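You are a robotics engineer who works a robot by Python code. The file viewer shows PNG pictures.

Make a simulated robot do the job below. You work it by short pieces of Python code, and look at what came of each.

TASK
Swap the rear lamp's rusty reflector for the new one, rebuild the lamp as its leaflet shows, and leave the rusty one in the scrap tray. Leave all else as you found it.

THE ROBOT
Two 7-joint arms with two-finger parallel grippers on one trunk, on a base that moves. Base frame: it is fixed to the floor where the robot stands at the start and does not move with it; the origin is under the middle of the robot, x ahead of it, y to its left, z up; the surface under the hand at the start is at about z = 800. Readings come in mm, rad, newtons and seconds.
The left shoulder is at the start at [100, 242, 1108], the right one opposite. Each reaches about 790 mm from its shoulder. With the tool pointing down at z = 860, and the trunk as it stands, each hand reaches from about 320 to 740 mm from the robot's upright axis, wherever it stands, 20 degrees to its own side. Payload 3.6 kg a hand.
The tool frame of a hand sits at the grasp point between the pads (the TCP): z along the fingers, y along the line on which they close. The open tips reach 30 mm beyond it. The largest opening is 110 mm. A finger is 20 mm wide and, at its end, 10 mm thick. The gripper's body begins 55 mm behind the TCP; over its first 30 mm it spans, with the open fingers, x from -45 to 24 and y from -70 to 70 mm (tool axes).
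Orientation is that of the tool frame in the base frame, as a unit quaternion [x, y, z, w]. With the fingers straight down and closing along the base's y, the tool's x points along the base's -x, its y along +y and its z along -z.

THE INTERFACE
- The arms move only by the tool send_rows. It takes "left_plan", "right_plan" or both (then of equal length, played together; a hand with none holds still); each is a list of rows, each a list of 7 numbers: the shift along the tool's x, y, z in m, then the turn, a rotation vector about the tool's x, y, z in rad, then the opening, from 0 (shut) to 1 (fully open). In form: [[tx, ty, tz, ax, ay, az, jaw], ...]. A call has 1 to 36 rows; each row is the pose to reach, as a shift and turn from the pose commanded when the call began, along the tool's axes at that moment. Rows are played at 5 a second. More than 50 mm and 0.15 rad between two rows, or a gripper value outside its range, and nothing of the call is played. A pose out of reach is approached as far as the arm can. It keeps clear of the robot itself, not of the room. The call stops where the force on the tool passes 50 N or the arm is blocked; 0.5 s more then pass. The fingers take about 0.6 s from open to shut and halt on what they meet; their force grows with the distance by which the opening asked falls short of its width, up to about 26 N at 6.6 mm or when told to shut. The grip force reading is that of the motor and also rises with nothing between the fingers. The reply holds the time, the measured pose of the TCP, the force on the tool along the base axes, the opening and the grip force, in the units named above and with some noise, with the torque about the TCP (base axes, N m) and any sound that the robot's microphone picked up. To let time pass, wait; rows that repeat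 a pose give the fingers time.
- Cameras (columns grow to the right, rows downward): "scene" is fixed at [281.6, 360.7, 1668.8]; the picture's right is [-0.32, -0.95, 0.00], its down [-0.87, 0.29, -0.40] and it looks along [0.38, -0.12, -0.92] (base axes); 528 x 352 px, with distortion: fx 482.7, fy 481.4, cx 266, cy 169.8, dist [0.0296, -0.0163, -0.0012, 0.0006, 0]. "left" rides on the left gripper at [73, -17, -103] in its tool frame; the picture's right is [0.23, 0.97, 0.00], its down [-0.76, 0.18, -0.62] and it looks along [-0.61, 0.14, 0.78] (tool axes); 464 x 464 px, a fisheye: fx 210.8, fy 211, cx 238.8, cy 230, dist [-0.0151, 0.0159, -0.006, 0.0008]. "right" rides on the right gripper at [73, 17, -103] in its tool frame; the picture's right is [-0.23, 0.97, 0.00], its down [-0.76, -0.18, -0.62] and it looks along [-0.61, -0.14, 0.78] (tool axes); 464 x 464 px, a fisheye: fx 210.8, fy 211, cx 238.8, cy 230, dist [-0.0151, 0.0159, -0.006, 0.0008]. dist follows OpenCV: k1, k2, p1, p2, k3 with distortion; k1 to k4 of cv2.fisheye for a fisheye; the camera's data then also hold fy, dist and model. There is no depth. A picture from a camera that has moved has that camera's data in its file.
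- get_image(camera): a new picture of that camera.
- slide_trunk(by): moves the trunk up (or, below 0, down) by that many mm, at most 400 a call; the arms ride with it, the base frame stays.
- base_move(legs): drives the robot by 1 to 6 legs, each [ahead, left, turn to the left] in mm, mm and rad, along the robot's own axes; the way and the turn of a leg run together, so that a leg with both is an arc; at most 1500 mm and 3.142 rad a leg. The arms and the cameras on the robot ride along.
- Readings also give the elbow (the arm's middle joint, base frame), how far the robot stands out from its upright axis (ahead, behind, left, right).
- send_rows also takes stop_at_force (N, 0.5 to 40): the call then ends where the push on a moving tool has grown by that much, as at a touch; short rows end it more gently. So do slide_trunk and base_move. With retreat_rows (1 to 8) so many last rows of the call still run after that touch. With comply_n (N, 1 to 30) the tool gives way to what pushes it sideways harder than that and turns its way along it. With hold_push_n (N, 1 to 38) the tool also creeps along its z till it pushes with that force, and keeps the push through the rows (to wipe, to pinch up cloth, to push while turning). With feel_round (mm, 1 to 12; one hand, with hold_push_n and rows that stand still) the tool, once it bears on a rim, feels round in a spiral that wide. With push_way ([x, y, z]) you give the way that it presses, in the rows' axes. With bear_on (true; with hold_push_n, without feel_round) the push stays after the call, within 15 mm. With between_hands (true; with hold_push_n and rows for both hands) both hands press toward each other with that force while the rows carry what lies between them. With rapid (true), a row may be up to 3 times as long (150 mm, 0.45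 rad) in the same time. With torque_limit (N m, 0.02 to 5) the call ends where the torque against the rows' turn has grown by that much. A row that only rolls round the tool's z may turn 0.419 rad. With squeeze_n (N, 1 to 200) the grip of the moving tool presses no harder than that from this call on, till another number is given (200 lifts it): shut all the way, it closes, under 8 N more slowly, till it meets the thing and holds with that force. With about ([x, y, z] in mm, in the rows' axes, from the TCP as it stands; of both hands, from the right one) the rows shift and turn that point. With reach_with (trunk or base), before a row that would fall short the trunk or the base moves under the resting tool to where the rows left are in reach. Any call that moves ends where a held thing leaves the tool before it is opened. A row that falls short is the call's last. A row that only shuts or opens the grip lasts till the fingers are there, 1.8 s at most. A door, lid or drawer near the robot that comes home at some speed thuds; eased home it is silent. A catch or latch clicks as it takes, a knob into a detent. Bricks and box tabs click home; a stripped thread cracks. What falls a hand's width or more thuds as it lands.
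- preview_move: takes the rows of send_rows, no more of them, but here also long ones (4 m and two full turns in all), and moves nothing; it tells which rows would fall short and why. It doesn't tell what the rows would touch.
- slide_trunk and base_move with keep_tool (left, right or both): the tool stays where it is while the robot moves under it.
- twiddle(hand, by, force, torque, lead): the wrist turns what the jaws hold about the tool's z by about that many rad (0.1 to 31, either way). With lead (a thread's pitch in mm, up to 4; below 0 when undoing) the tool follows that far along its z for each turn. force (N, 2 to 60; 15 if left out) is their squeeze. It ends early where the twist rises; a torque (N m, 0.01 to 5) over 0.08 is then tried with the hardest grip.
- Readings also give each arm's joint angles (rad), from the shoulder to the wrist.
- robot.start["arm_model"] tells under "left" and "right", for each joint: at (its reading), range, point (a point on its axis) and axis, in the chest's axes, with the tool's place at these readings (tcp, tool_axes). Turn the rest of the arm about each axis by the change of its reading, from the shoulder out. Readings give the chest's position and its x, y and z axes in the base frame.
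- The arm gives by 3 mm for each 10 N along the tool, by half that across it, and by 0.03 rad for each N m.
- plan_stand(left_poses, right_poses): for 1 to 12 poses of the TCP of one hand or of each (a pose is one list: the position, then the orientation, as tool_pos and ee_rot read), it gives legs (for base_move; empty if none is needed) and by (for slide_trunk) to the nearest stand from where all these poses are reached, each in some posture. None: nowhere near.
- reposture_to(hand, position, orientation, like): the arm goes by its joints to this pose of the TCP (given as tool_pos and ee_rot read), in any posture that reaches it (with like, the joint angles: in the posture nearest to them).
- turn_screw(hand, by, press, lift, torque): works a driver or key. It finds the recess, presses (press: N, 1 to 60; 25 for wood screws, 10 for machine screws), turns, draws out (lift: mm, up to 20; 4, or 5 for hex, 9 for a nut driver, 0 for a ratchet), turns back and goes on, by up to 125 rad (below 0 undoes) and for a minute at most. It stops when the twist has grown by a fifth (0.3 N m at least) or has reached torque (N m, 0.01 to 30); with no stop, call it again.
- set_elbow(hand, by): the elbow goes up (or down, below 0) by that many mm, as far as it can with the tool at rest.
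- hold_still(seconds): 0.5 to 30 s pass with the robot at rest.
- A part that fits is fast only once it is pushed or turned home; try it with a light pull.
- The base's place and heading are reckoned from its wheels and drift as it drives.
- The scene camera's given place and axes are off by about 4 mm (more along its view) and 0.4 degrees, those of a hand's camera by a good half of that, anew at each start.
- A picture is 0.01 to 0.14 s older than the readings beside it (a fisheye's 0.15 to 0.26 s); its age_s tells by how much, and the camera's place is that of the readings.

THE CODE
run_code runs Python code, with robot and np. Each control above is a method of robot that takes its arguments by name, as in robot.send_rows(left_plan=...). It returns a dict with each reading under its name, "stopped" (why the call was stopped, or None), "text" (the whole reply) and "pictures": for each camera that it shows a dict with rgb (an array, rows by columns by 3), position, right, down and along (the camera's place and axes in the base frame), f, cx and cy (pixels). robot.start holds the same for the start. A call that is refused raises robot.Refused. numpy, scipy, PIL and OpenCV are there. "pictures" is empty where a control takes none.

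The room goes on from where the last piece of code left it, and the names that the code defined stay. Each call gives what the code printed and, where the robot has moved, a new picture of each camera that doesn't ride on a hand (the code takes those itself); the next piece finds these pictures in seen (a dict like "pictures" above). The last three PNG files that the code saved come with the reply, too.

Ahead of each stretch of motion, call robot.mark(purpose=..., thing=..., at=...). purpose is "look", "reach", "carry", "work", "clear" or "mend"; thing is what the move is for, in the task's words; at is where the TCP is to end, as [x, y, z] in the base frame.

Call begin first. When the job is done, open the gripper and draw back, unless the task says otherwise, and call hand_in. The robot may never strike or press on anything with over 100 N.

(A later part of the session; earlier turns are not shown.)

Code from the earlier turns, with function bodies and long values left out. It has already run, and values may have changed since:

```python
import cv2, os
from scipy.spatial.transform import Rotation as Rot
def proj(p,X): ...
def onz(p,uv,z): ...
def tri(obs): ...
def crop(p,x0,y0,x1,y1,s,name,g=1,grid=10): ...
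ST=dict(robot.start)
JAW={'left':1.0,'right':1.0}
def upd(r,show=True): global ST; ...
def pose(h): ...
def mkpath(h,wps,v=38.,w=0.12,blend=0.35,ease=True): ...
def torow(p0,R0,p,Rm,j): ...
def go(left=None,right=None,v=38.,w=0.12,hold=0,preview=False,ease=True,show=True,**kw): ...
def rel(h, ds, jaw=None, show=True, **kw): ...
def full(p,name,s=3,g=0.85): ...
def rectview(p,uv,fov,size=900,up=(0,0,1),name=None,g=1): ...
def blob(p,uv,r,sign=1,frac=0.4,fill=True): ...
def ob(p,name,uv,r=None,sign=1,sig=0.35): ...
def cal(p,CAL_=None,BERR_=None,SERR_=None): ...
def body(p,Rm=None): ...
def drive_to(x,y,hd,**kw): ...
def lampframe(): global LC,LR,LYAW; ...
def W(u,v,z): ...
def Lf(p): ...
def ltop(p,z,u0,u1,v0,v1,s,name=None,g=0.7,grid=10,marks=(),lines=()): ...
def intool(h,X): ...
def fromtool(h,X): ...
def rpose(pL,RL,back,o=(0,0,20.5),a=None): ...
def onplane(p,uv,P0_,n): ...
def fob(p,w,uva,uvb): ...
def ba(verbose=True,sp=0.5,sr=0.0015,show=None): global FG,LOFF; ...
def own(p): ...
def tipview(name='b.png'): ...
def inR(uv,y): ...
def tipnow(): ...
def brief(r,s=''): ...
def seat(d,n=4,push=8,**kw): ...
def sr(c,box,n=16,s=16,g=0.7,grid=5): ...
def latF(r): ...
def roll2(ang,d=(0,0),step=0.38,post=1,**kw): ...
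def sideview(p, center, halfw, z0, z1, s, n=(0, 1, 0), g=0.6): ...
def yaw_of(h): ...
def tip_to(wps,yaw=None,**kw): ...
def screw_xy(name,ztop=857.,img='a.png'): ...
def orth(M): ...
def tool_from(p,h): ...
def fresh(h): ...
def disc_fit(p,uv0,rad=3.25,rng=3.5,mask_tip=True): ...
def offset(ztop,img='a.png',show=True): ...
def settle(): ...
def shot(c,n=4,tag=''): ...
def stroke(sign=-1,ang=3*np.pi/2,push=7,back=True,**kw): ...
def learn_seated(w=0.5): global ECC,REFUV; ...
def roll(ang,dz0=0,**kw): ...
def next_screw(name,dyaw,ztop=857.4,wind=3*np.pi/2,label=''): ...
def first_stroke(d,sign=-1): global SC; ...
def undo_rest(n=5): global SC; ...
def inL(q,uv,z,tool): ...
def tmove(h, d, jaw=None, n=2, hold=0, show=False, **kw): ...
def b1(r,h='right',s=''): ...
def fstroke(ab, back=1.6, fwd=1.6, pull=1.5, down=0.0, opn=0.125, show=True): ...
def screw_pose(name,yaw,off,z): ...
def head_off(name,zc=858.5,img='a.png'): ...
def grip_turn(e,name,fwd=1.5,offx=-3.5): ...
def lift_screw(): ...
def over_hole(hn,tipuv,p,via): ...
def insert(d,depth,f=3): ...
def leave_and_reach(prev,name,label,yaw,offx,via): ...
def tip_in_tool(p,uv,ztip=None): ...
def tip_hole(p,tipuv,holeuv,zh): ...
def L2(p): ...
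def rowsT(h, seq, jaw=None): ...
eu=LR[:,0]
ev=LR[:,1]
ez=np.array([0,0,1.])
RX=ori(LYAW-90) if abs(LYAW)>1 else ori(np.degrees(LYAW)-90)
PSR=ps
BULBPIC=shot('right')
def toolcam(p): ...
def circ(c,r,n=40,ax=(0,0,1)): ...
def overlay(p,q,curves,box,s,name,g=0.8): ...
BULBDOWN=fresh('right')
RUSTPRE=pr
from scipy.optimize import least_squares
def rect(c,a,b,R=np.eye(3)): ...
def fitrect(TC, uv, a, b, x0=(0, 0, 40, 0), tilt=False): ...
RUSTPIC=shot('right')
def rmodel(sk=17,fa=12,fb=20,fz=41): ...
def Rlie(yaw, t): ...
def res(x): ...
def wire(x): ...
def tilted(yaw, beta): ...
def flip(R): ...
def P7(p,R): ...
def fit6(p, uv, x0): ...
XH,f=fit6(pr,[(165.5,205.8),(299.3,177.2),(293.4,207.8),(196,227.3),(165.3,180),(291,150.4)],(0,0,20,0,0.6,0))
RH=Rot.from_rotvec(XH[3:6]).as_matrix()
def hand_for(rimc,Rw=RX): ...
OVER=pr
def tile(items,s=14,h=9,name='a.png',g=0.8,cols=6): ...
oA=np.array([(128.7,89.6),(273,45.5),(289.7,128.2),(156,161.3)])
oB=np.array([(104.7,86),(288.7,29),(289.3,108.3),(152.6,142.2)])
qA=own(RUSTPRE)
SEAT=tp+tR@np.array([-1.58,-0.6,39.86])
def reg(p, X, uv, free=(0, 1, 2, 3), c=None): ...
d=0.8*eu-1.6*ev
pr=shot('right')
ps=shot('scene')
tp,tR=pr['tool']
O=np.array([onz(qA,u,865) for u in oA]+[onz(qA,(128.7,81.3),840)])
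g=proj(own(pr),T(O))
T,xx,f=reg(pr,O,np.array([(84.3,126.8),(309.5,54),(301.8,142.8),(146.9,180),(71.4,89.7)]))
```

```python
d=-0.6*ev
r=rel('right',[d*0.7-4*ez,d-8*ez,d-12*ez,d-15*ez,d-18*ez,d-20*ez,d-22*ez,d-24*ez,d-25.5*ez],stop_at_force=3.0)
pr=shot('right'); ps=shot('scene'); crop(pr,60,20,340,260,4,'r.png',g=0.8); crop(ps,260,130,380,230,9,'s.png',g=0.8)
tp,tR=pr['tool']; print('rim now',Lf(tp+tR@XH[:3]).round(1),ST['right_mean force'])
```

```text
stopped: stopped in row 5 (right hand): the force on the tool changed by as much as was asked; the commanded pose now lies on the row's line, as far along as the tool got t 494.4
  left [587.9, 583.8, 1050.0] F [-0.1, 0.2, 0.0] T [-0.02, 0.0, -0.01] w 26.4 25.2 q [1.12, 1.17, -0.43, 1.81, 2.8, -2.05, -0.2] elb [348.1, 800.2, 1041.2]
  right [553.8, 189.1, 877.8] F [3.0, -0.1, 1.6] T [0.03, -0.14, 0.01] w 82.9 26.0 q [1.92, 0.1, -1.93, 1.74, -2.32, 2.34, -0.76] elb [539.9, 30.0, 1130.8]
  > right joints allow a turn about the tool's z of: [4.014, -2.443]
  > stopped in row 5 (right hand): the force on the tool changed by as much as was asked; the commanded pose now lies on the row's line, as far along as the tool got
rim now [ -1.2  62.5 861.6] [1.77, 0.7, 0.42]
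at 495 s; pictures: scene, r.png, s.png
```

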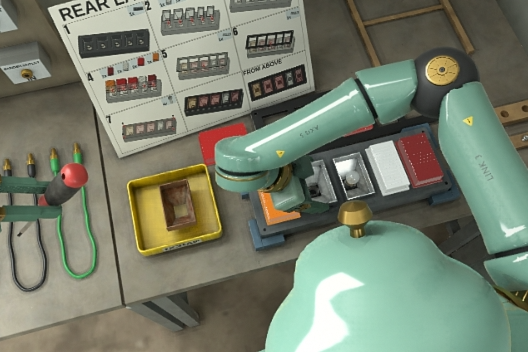

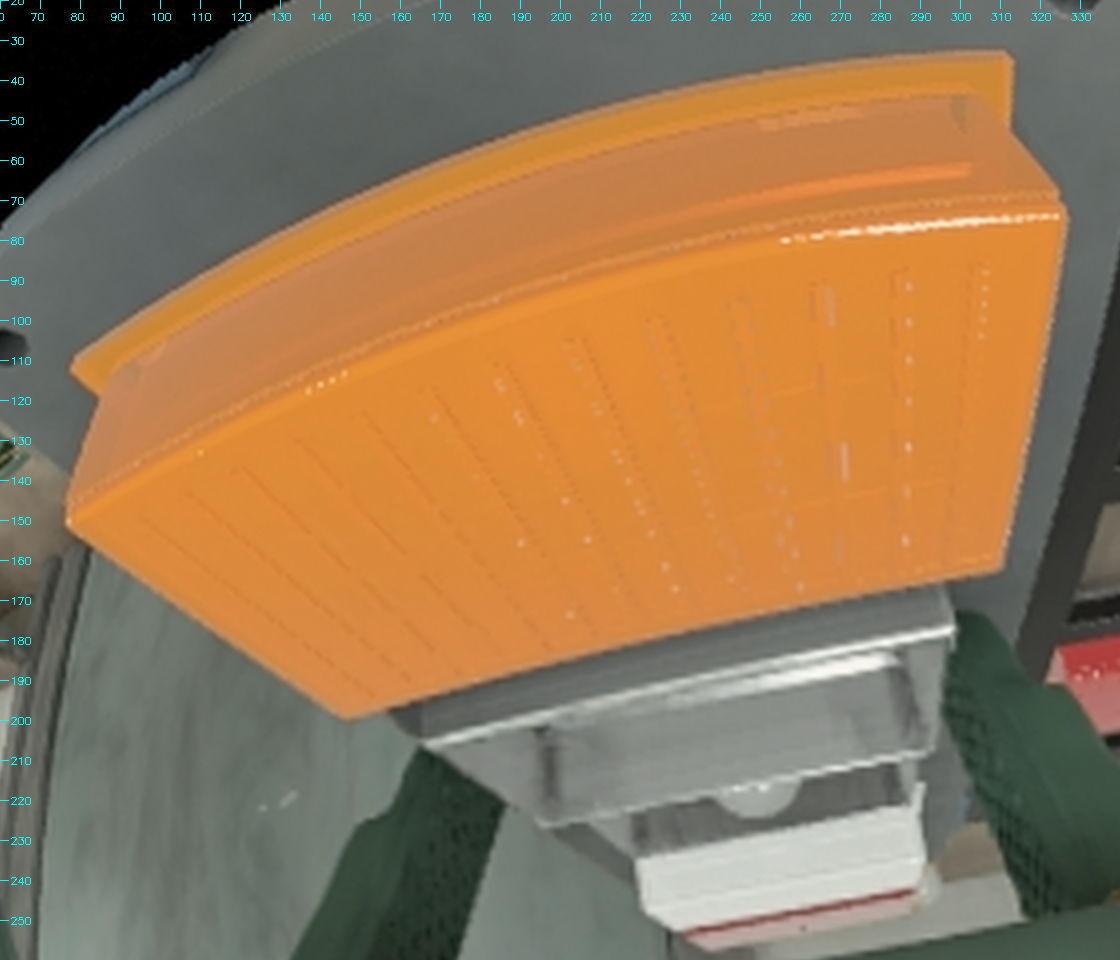

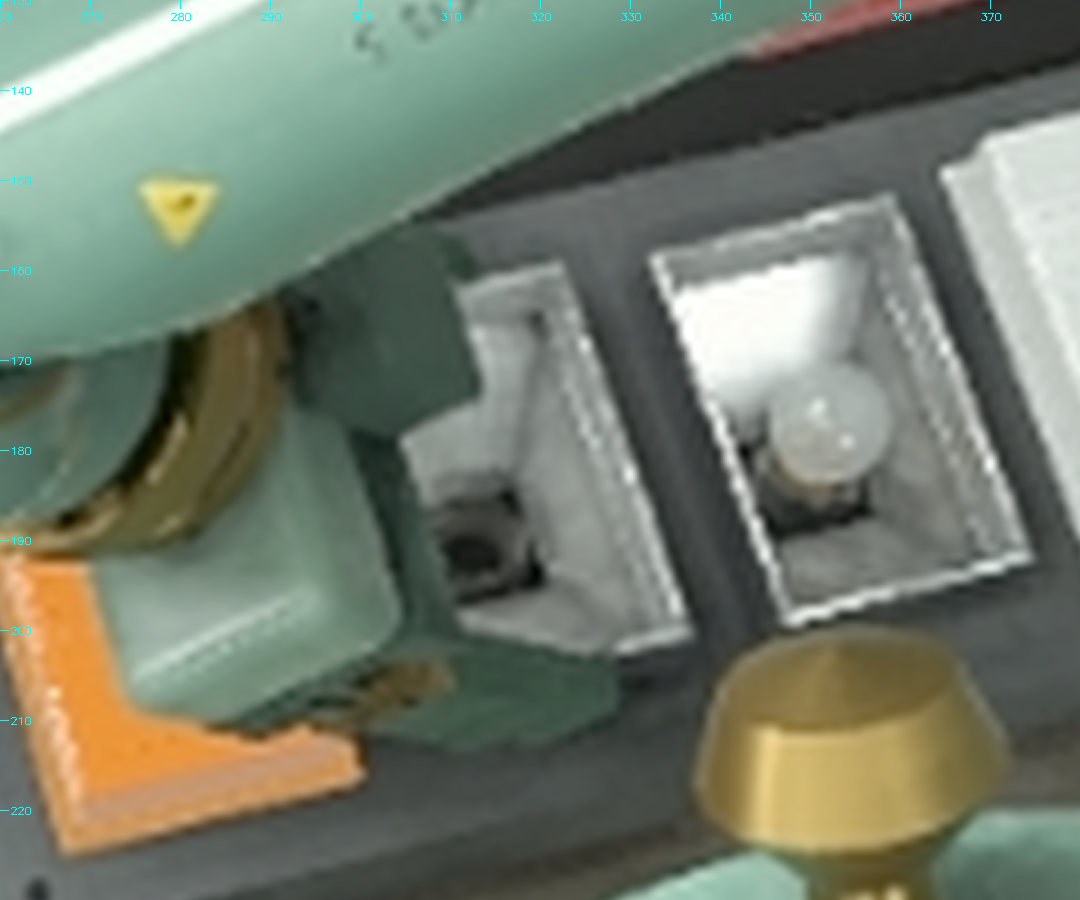

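```python
T,xx,f=reg(pr,O[:4],np.array([(76.3,150.8),(327.3,72.5),(310.8,162.8),(146,200.2)])); print(xx.round(3),f,'seat now',Lf(T(SEAT)).round(1))
print('rim now',Lf(tp+tR@XH[:3]).round(1), np.degrees(Rot.from_matrix(tR@RH@RX.T).as_rotvec()).round(2))
print([Lf(onz(cal(ps),u,862)).round(1) for u in [(322.2,159),(337,200.7)]])
```

```text
[ 0.011 -1.214 -1.34  -0.004] [-0.6  0.3  0.1  0.5 -0.1 -0.7  0.4 -0.5] seat now [-6.000e-01  6.260e+01  8.509e+02]
rim now [ -1.2  62.5 861.6] [-0.01 -0.07 -0.28]
[array([ 40.9,  37.7, 862. ]), array([-43.2,  37. , 862. ])]
at 495 s; pictures: none, as the robot has not moved
```

```python
d=0.9*eu+0.3*ev
r=rel('right',[d,d-2*ez,d-4*ez,d-6*ez,d-8*ez,d-9.5*ez,d-11*ez],stop_at_force=4.5)
pr=shot('right'); ps=shot('scene'); crop(pr,60,20,340,260,4,'r.png',g=0.8); crop(ps,260,130,380,230,9,'s.png',g=0.8)
tp,tR=pr['tool']; print('rim now',Lf(tp+tR@XH[:3]).round(1),ST['right_mean force'])
```

```text
stopped: stopped in row 7 (right hand): the force on the tool changed by as much as was asked; the commanded pose now lies on the row's line, as far along as the tool got t 496.9
  left [587.7, 583.8, 1050.1] F [0.1, 0.3, -0.1] T [-0.02, 0.02, 0.02] w 26.4 25.3 q [1.12, 1.17, -0.43, 1.81, 2.8, -2.05, -0.2] elb [348.1, 800.2, 1041.2]
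  right [552.9, 187.9, 870.8] F [1.7, 1.4, 1.5] T [0.01, 0.06, -0.07] w 82.9 25.9 q [1.91, 0.09, -1.94, 1.73, -2.32, 2.33, -0.76] elb [540.9, 31.3, 1129.5]
  > right joints allow a turn about the tool's z of: [4.014, -2.443]
  > stopped in row 7 (right hand): the force on the tool changed by as much as was asked; the commanded pose now lies on the row's line, as far along as the tool got
rim now [5.000e-01 6.270e+01 8.545e+02] [1.11, 0.97, 1.44]
at 497 s; pictures: scene, r.png, s.png
```

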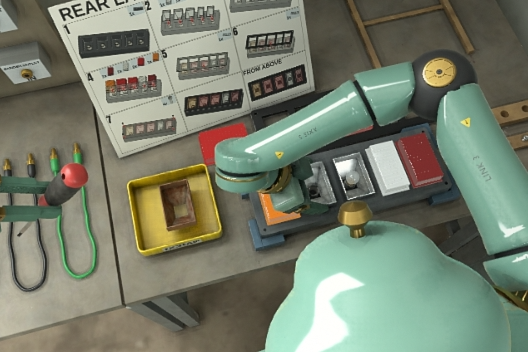

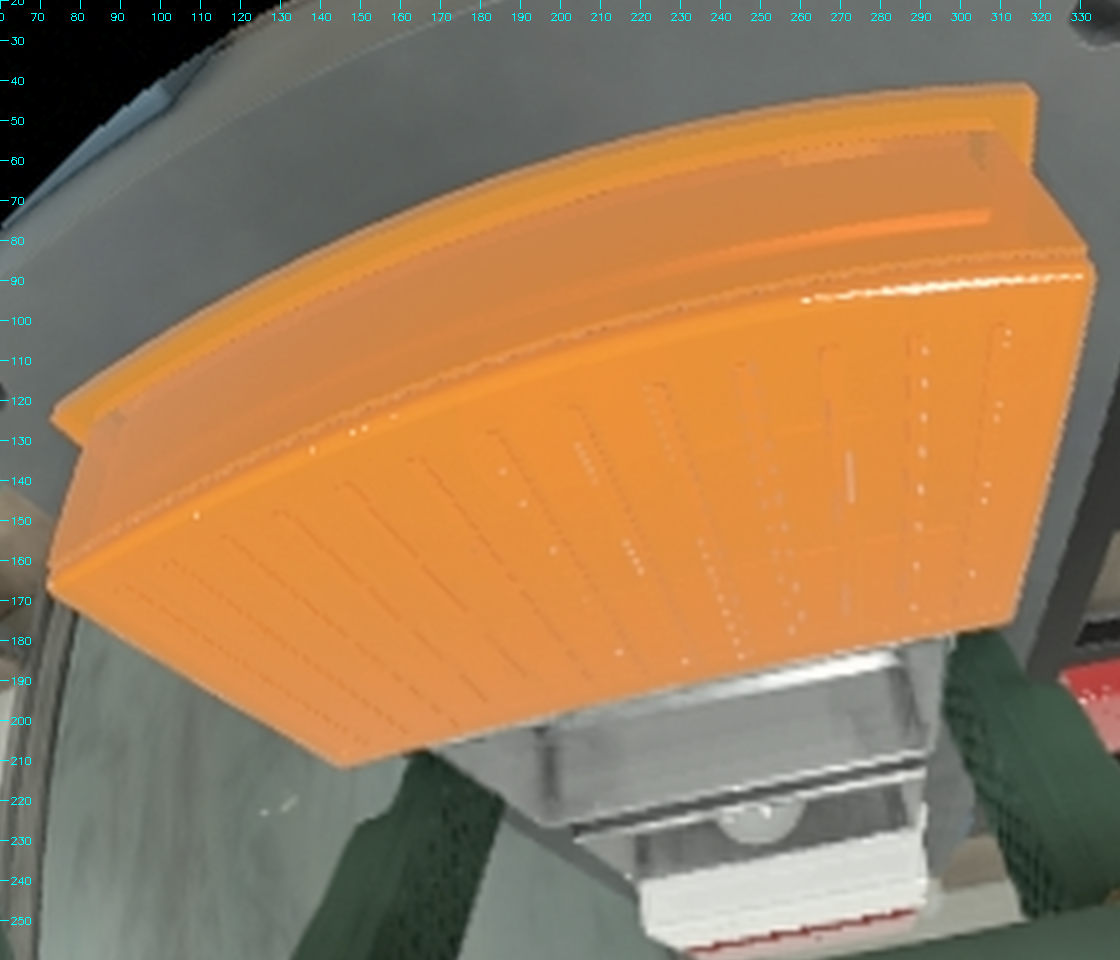

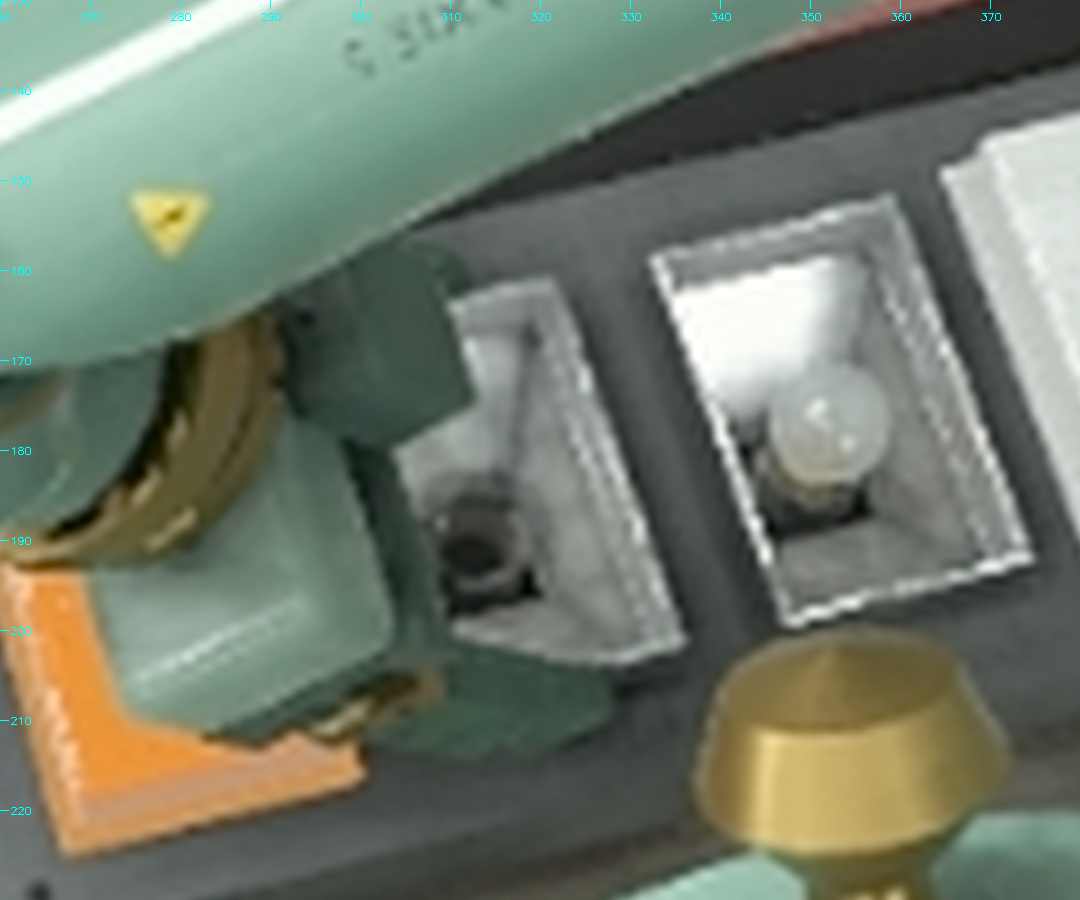

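```python
p0,R0=pose('right')
robot.mark(purpose='work',thing='new reflector',at=W(0,63,882).round(1).tolist())
r=rel('right',[0.5*ez,0.6*ez],jaw=0.86,show=False)
path=[(p0+14*ez,R0,0.86),(W(0.3,66,894),tilted(LYAW,-12),0.86),(W(0.3,63,891),RX,0.66)]
r=go(right=path,v=20,w=0.13)
pr=shot('right'); ps=shot('scene'); crop(pr,110,20,320,260,4,'r.png',g=0.8); crop(pr,165,130,315,240,8,'a.png',g=0.8)
```

```text
stopped: None t 500.2
  left [587.8, 583.7, 1050.1] F [-0.2, 0.3, -0.6] T [0.04, -0.01, 0.03] w 26.4 25.5 q [1.12, 1.17, -0.43, 1.81, 2.8, -2.05, -0.2] elb [348.1, 800.2, 1041.2]
  right [554.2, 172.8, 890.6] F [-0.1, 0.2, -0.3] T [-0.01, -0.01, -0.02] w 72.9 0.0 q [1.71, 0.58, -1.55, 2.08, -2.28, 1.94, -0.63] elb [502.8, -112.8, 1080.5]
  > right joints allow a turn about the tool's z of: [4.014, -2.618]
at 501 s; pictures: scene, r.png, a.png
```

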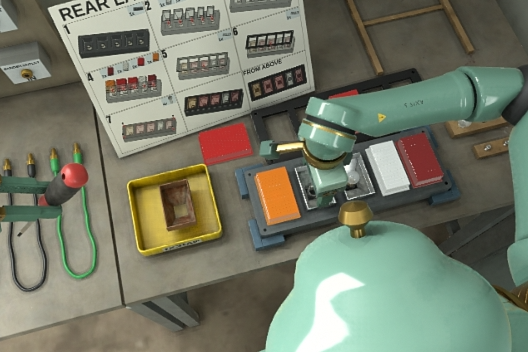

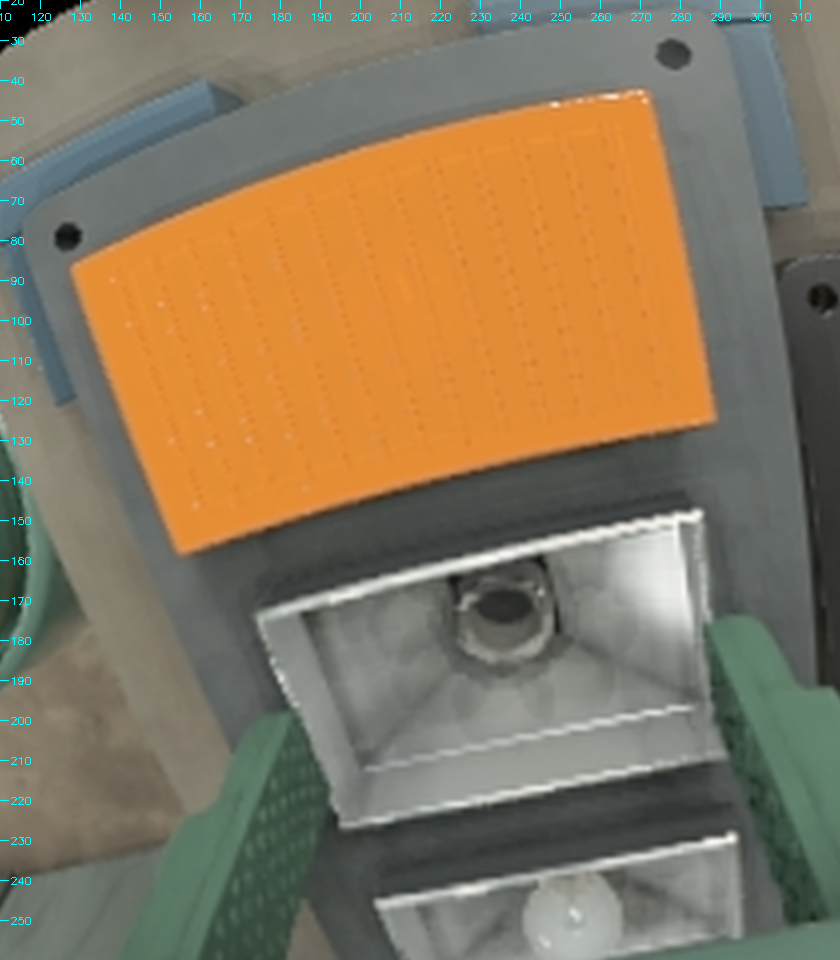

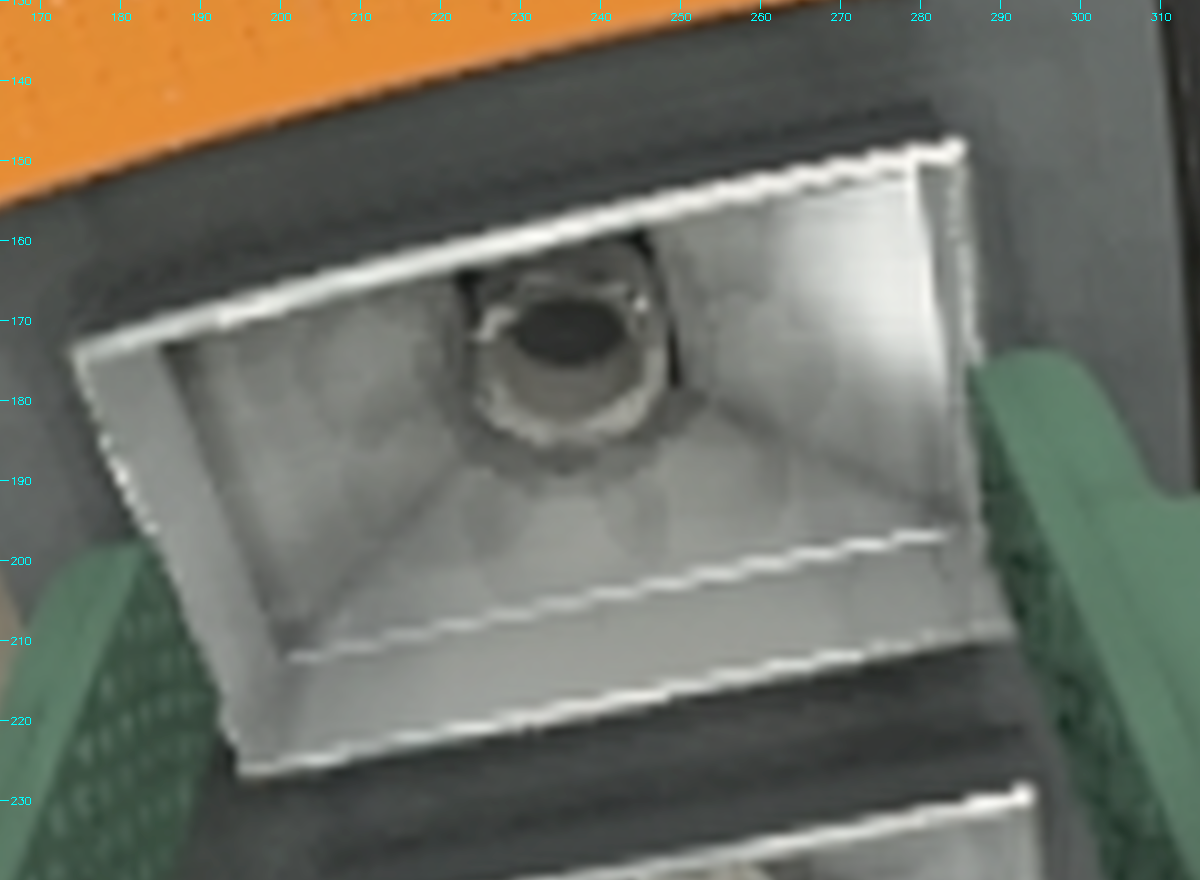

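```python
SEATPIC=pr
x,f=fitrect(toolcam(pr),np.array([(173.5,173.3),(285.7,147.3),(292.3,209),(195,227.5)]),26.5,41.5); tp,tR=pr['tool']; print(x.round(3),f,Lf(tp+tR@x[:3]))
T,xx,f=reg(pr,O,np.array([(127.3,86.6),(272.6,42.2),(289.3,125),(154.6,159),(126.8,79)])); print(xx.round(3),f,'seat now',Lf(T(SEAT)).round(1))
dx,dy=x[0],x[1]
rows=[[dx*k/1000,dy*k/1000,z/1000,0,0,0,0.66] for k,z in [(0.6,3),(1,6),(1,8),(1,10),(1,12),(1,13.5)]]
r=upd(robot.send_rows(right_plan=rows,stop_at_force=8.0))
pr=shot('right'); print(ST['right_mean force'],fresh('right')[0]); crop(pr,150,130,320,270,6,'a.png',g=0.8)
```

```text
[ 9.740e-01 -3.700e-01  3.883e+01  7.000e-03] [-0.5 -0.7 -0.6  0.1  0.3  0.6  0.9 -0. ] [-2.44166070e-01  6.30300586e+01  8.52257874e+02]
[ 0.086 -1.13  -0.507 -0.002] [-0.2  0.2 -0.2 -0.1  0.1  0.2 -0.1 -0.1  0.4 -0.1] seat now [-5.000e-01  6.260e+01  8.518e+02]
stopped: stopped in row 6 (right hand): the force on the tool changed by as much as was asked; the commanded pose now lies on the row's line, as far along as the tool got t 502.5
  left [587.6, 583.6, 1050.2] F [-0.4, -0.4, -0.3] T [0.06, -0.01, -0.01] w 26.4 24.9 q [1.12, 1.17, -0.43, 1.81, 2.8, -2.05, -0.2] elb [348.1, 800.2, 1041.2]
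  right [554.2, 175.3, 883.1] F [-1.1, 0.2, 2.1] T [0.05, 0.06, -0.01] w 72.9 0.1 q [1.68, 0.57, -1.54, 2.08, -2.32, 1.94, -0.64] elb [502.7, -108.3, 1070.4]
  > right joints allow a turn about the tool's z of: [4.014, -2.618]
  > stopped in row 6 (right hand): the force on the tool changed by as much as was asked; the commanded pose now lies on the row's line, as far along as the tool got
[0.02, 0.05, 2.03] [552.87865505 174.41237584 881.25328917]
at 503 s; pictures: scene, a.png
```

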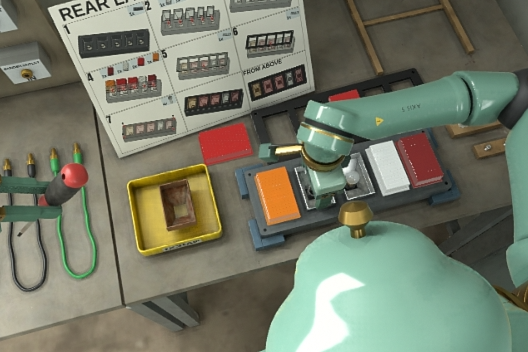

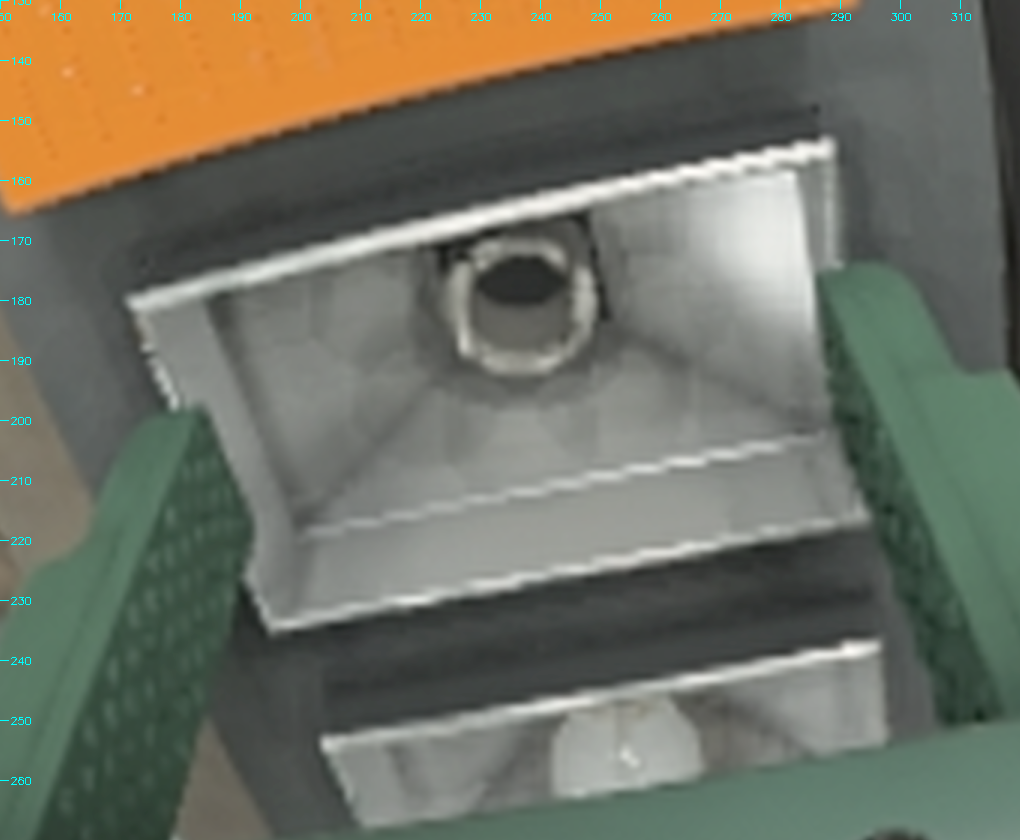

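```python
p0,R0=pose('right')
Bp=BULBDOWN[0]+np.array([0,-1.0,0])
robot.mark(purpose='reach',thing='bulb',at=Bp.round(1).tolist())
path=[(p0+20*ez,R0,0.66),(W(5,20,925),RX,0.55),(W(45,-200,925),RX,0.38),(Bp+45*ez,RX,0.36),(Bp+26*ez,RX,0.36)]
r=go(right=path,v=38)
pr=shot('right'); ps=shot('scene'); crop(pr,180,130,300,250,8,'a.png',g=0.8); crop(ps,440,95,500,145,16,'s.png',g=0.8)
```

```text
stopped: None t 505.9
  left [587.7, 583.5, 1050.3] F [-0.8, -0.2, -0.5] T [0.01, -0.03, 0.01] w 26.4 24.9 q [1.12, 1.17, -0.43, 1.81, 2.8, -2.05, -0.2] elb [348.1, 800.2, 1041.2]
  right [595.4, -157.5, 883.0] F [-0.8, -0.6, 0.3] T [0.01, -0.01, 0.02] w 39.6 0.0 q [1.74, 1.34, -1.6, 1.82, -2.16, 1.8, -1.6] elb [326.2, -262.4, 1097.4]
  > right joints allow a turn about the tool's z of: [4.712, -1.396]
at 506 s; pictures: scene, a.png, s.png
```

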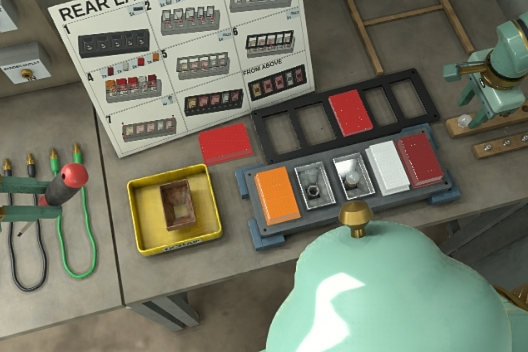

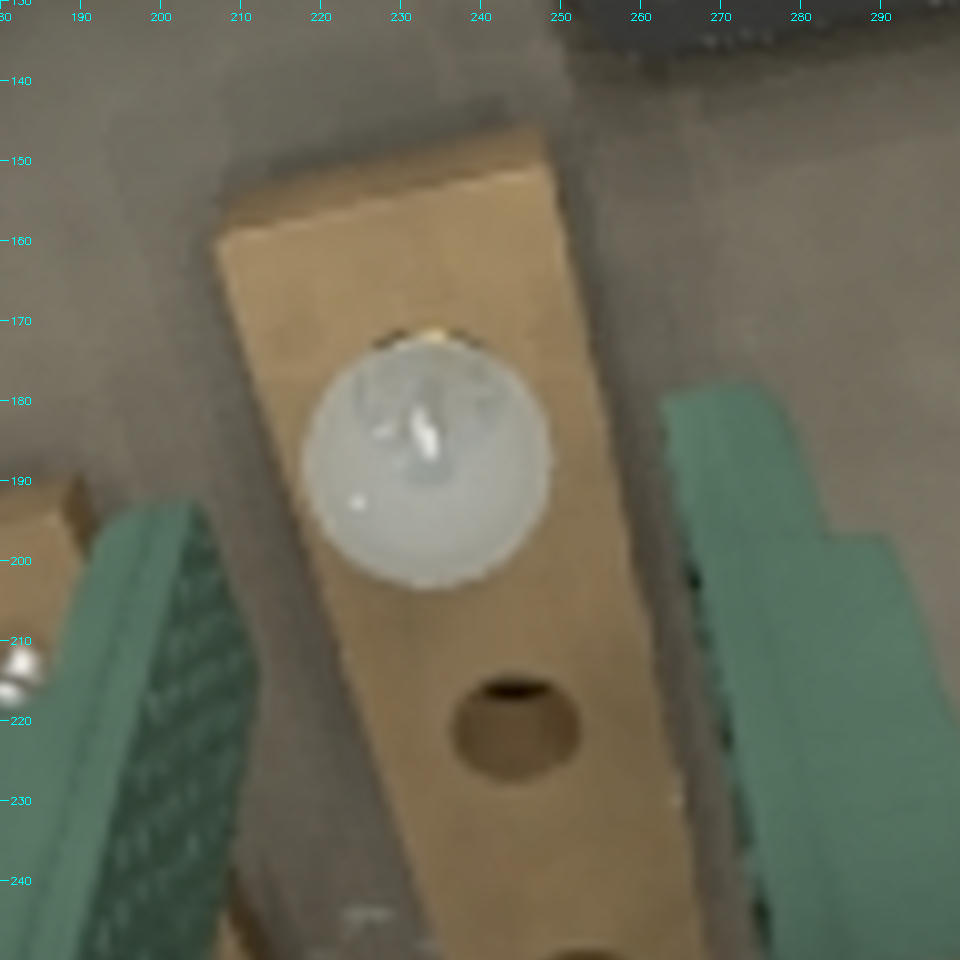

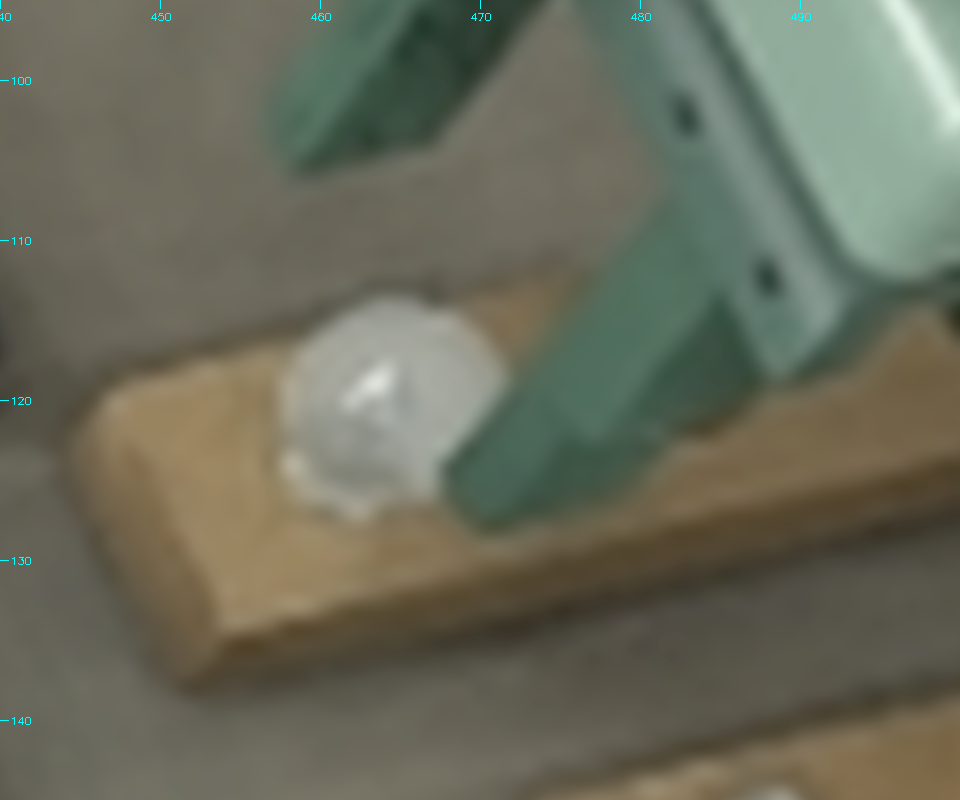

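```python
TC=toolcam(pr); tp,tR=pr['tool']
zg=tp[2]-(857.6-23.5); print('globe z in tool',zg)
G=onz(TC,(233.4,188.3),zg); print('globe',G.round(2), np.linalg.norm(G-TC['position'])*15.4/211)
H2=onz(TC,(244.5,221),tp[2]-817); print('hole2',H2.round(2),'-> hole1',(H2+np.array([46.3,0,0])).round(2))
print('hole1 by its edge',onz(TC,(233.3,179.7),tp[2]-817).round(2))
overlay(pr,TC,[circ(H2+np.array([46.3,0,0]),7.8),circ(H2,7.8)],(205,160,270,235),13,'a.png')
```

```text
globe z in tool 48.63749168735217
globe [-1.43 -2.86 48.64] 12.42424533969392
hole2 [-47.52  -3.55  65.74] -> hole1 [-1.22 -3.55 65.74]
hole1 by its edge [-1.58 -3.39 65.74]
at 506 s; pictures: a.png
```

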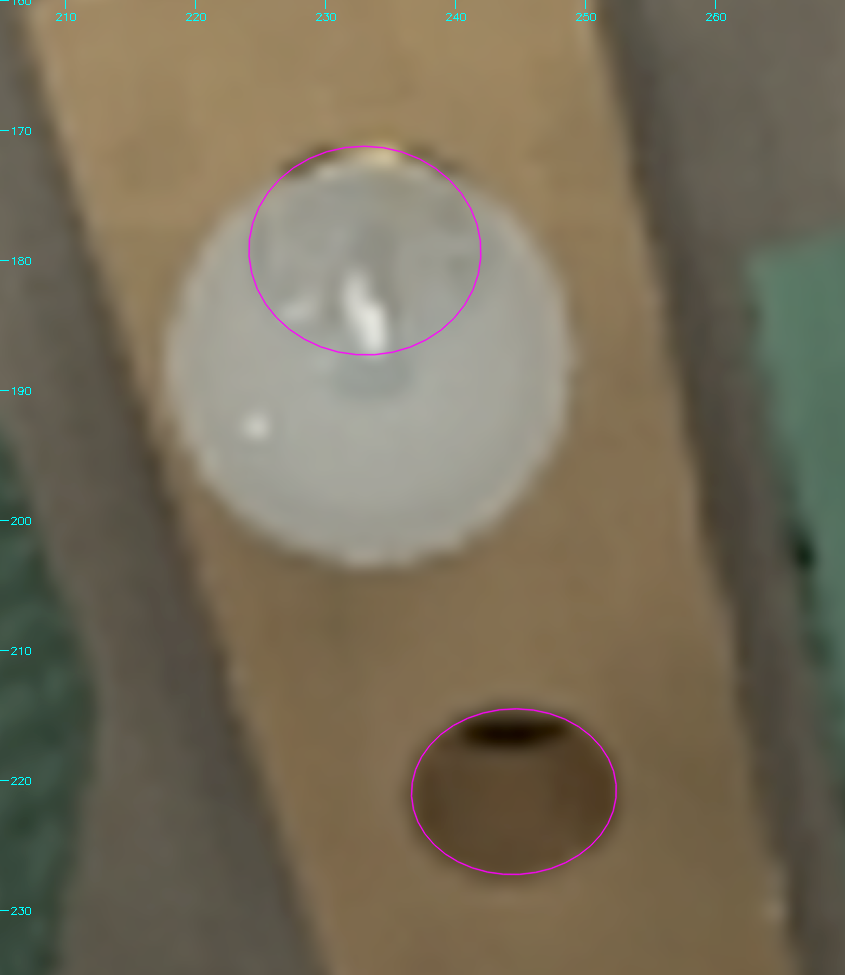

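```python
rows=[[x_/1000,y/1000,z/1000,0,0,0,j] for x_,y,z,j in [(-0.9,-2.1,6,0.35),(-1.4,-3,14,0.33),(-1.4,-3,21,0.32),(-1.4,-3,26,0.32)]]
r=upd(robot.send_rows(right_plan=rows),False); JAW['right']=0.32
r=rel('right',[0*ez,0*ez],jaw=0.0,squeeze_n=18); print(r.get('right_mean force'))
robot.mark(purpose='carry',thing='bulb',at=W(-0.3,63,864).round(1).tolist())
r=rel('right',[3*ez,9*ez,18*ez],show=False)
p0,R0=pose('right')
path=[(p0+30*ez,R0,0.0),(W(45,-200,942),RX,0.0),(W(5,30,942),RX,0.0),(W(-0.3,63,925),RX,0.0),(W(-0.3,63,892),RX,0.0)]
r=go(right=path,v=30)
pr=shot('right'); crop(pr,110,20,320,260,4,'r.png',g=0.8); crop(pr,205,150,270,225,14,'a.png',g=0.8)
```

```text
stopped: None t 508.7
  left [587.6, 583.6, 1050.2] F [0.8, 0.0, -1.0] T [0.02, -0.01, 0.04] w 26.4 25.4 q [1.12, 1.17, -0.43, 1.81, 2.8, -2.05, -0.2] elb [348.1, 800.2, 1041.2]
  right [592.5, -156.6, 857.5] F [0.6, 1.0, 1.3] T [0.01, 0.02, -0.03] w 23.5 17.6 q [1.68, 1.35, -1.61, 1.82, -2.15, 1.7, -1.56] elb [325.1, -264.7, 1090.1]
  > right joints allow a turn about the tool's z of: [4.538, -1.396]
[-0.18, 0.09, 0.68]
stopped: None t 513.3
  left [587.8, 583.5, 1050.2] F [0.4, 0.9, -1.3] T [0.01, 0.01, 0.05] w 26.4 26.0 q [1.12, 1.17, -0.43, 1.81, 2.8, -2.05, -0.2] elb [348.9, 803.3, 1039.7]
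  right [554.7, 176.3, 890.0] F [-0.3, 0.7, -0.3] T [0.0, 0.01, -0.02] w 23.5 17.0 q [1.69, 0.57, -1.52, 2.07, -2.29, 1.96, -0.65] elb [505.3, -112.9, 1075.0]
  > right joints allow a turn about the tool's z of: [4.014, -2.618]
at 514 s; pictures: scene, r.png, a.png
```

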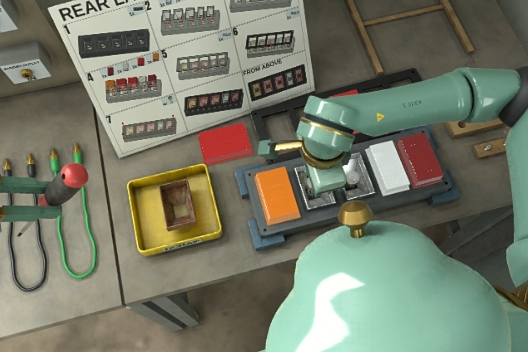

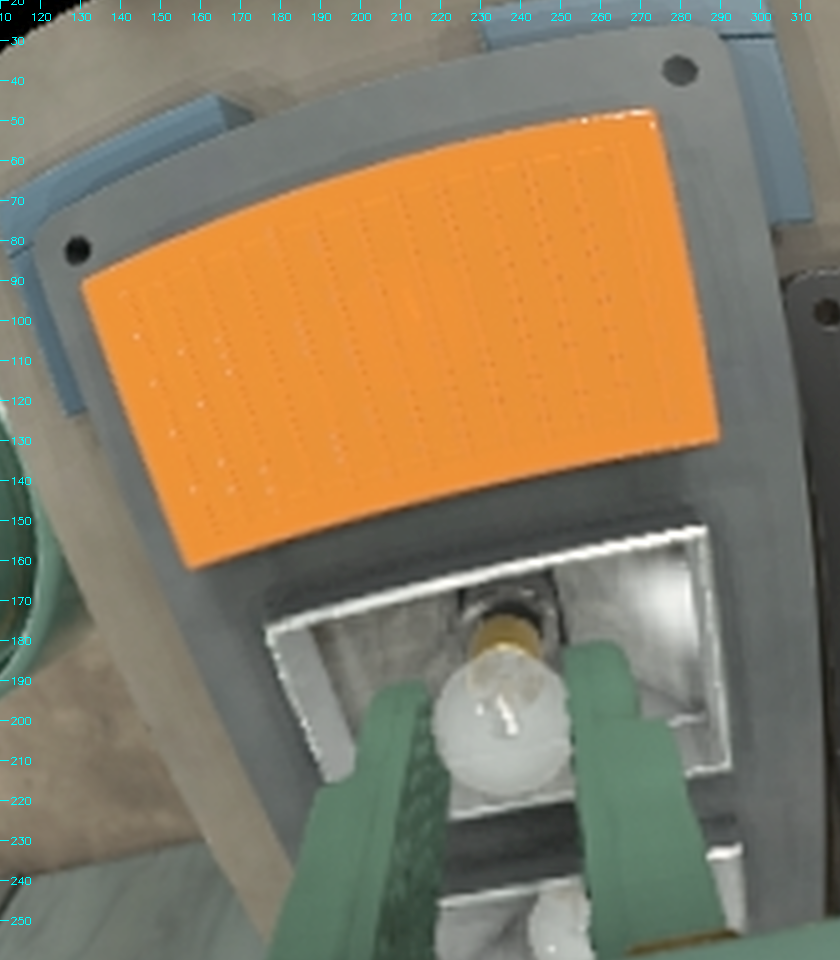

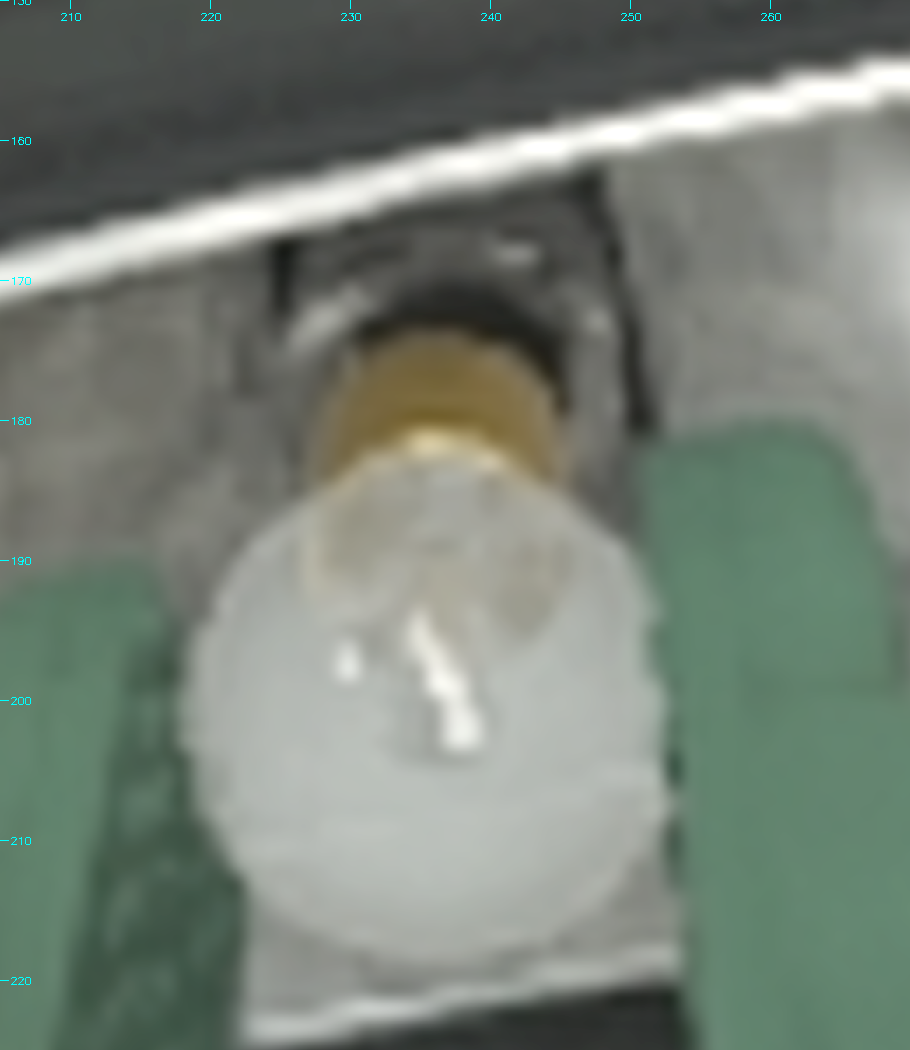

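```python
TC=toolcam(pr); tp,tR=pr['tool']
T,xx,f=reg(pr,O,np.array([(130,90.6),(273.7,47),(290.3,130),(157,162.6),(129.3,82.3)])); print(xx.round(3),f)
Sx=T(SEAT-np.array([0,0,30])); St=(Sx-tp)@tR; print('socket top in tool',St.round(2))
print('globe',onz(TC,(235.3,201),22.8).round(2),'before',onz(TC,(235.8,202.3),23.5).round(2))
print('base',onz(TC,(236.1,181.2),54.3).round(2),'before',onz(TC,(236.6,183.3),55).round(2))
overlay(pr,TC,[circ(St,7.3),circ(St,10.3),circ(onz(TC,(236.1,181.2),54.3),6.8)],(205,150,270,225),14,'a.png')
```

```text
[ 0.632 -1.091 -0.466 -0.004] [-0.3  0.2  0.1  0.   0.  -0.1 -0.2 -0.1  0.5  0. ]
socket top in tool [-2.71 -0.23 69.61]
globe [ 1.43 -0.18 22.8 ] before [-0.07 -0.2  23.5 ]
base [1.65e+00 5.00e-02 5.43e+01] before [-0.65 -0.09 55.  ]
at 514 s; pictures: a.png
```

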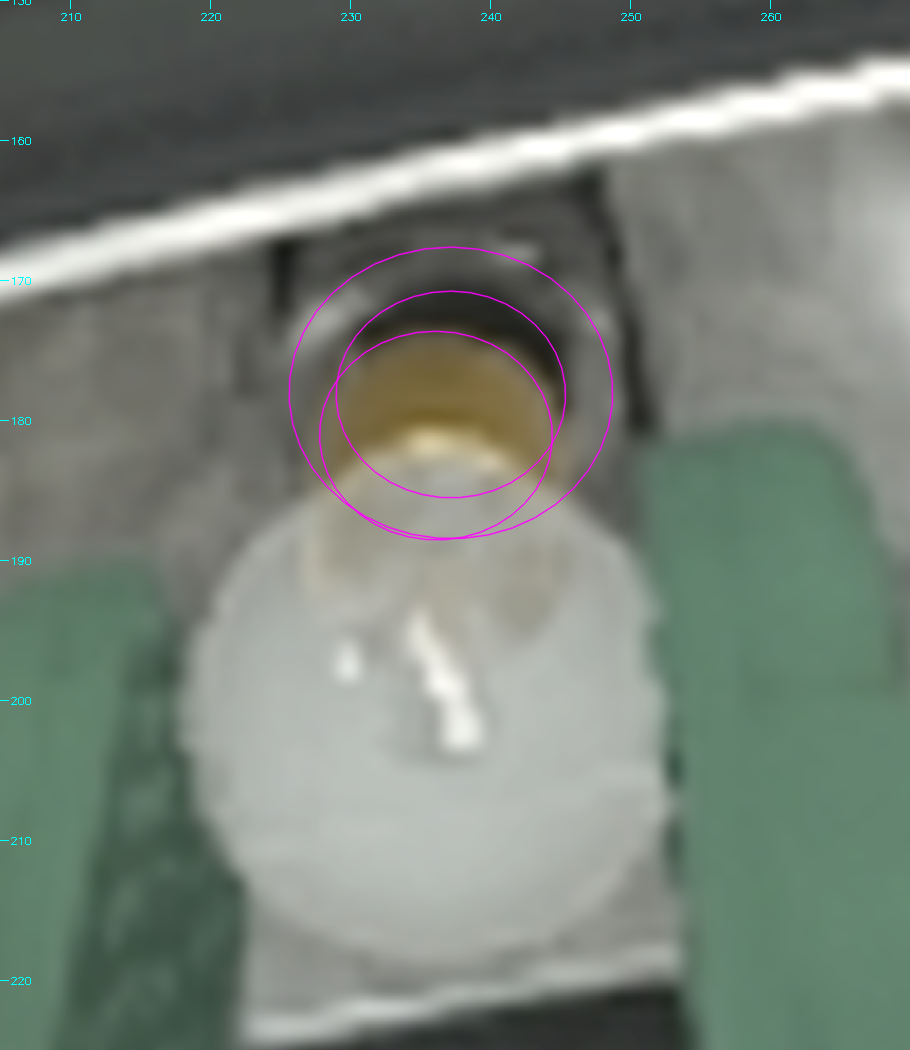

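```python
rows=[[x_/1000,y/1000,z/1000,0,0,0,0] for x_,y,z in [(-2.5,-0.1,4),(-3.9,-0.2,9),(-3.9,-0.2,12)]]
r=upd(robot.send_rows(right_plan=rows),False)
pr=shot('right'); 
def refine_corners(p,guess,h=7):
    # orange lens corners by line fits of the colour edge
    a=p['rgb'].astype(float); m=(a[...,0]-a[...,2]).astype(np.float32); q=own(p); out=[]
    return m
def edgefit(p,segs,score,x0,model,half=3.0,step=0.25,ns=15,it=3):
    # segs(x)-> list of (A,B,outward normal) in 3D; find strongest falling edge of score along the outward normal
    q=own(p); x=np.array(x0,float)
    for k in range(it):
        obs=[]
        for si,(A,B,N) in enumerate(model(x)):
            for t in np.linspace(0.1,0.9,ns):
                X=A+(B-A)*t; u=proj(q,X); tg=proj(q,X+(B-A)*0.01)-u; tg/=np.linalg.norm(tg); n=np.array([-tg[1],tg[0]])
                if n@(proj(q,X+N)-u)<0: n=-n
                s=np.arange(-half,half+1e-6,step); pts=(u+s[:,None]*n).astype(np.float32)
                if pts.min()<2 or pts.max()>461: continue
                pf=cv2.remap(score,pts[None,:,0],pts[None,:,1],cv2.INTER_CUBIC)[0]
                g=-np.diff(pf); g=np.clip(g,0,None)**2
                if pf[0]-pf[-1]<segs: continue
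                s0=((s[:-1]+step/2)*g).sum()/g.sum(); obs.append((si,t,u+s0*n,n))
        def rs(x):
            M=model(x); return np.array([(proj(q,M[si][0]+(M[si][1]-M[si][0])*t)-e)@n for si,t,e,n in obs])
        s_=least_squares(rs,x,loss='soft_l1',f_scale=0.3); x=s_.x; half=max(2.5,half*0.6)
    return x,np.sqrt((s_.fun**2).mean()),len(obs)
def orange_pose(p,x0=(0,0,0,0),half=7):
    a=p['rgb'].astype(np.float32); sc=np.ascontiguousarray(a[...,0]-a[...,2])
    c=O[:4].mean(0)
    def T(x,Y): return (Y-c)@Rot.from_rotvec([0,0,x[3]]).as_matrix().T+c+x[:3]
    def model(x):
        P=T(x,O[:4]); m=P.mean(0); return [(P[i],P[(i+1)%4],((P[i]+P[(i+1)%4])/2-m)/40) for i in range(4)]
    x,e,n=edgefit(p,50,sc,x0,model,half=half); return (lambda Y:T(x,np.array(Y))),x,e,n
for p_ in (RUSTPRE,BULBPIC,RUSTPIC,pr):
    T,x,e,n=orange_pose(p_); tp,tR=p_['tool']; print(x.round(3),round(e,2),n,'socket in tool',((T(SEAT-[0,0,30])-tp)@tR).round(2))
TC=toolcam(pr); St=(T(SEAT-[0,0,30])-tp)@tR
overlay(pr,TC,[circ(St,7.3),circ(St,10.3),circ((1.65,0.05,54.3),6.8)],(205,150,270,225),14,'a.png')
```

```text
[-0.088 -0.034 -0.581 -0.004] 0.2 60 socket in tool [-1.58 -0.98 70.44]
[ 1.219  0.691 -1.166 -0.005] 0.21 59 socket in tool [-0.35 -0.52 43.86]
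[-0.397  0.924 -2.095 -0.004] 0.2 60 socket in tool [ 0.39 -0.63 52.38]
[-0.256 -1.245 -1.915 -0.004] 0.2 60 socket in tool [ 1.52 -0.22 58.54]
at 515 s; pictures: scene, a.png
```

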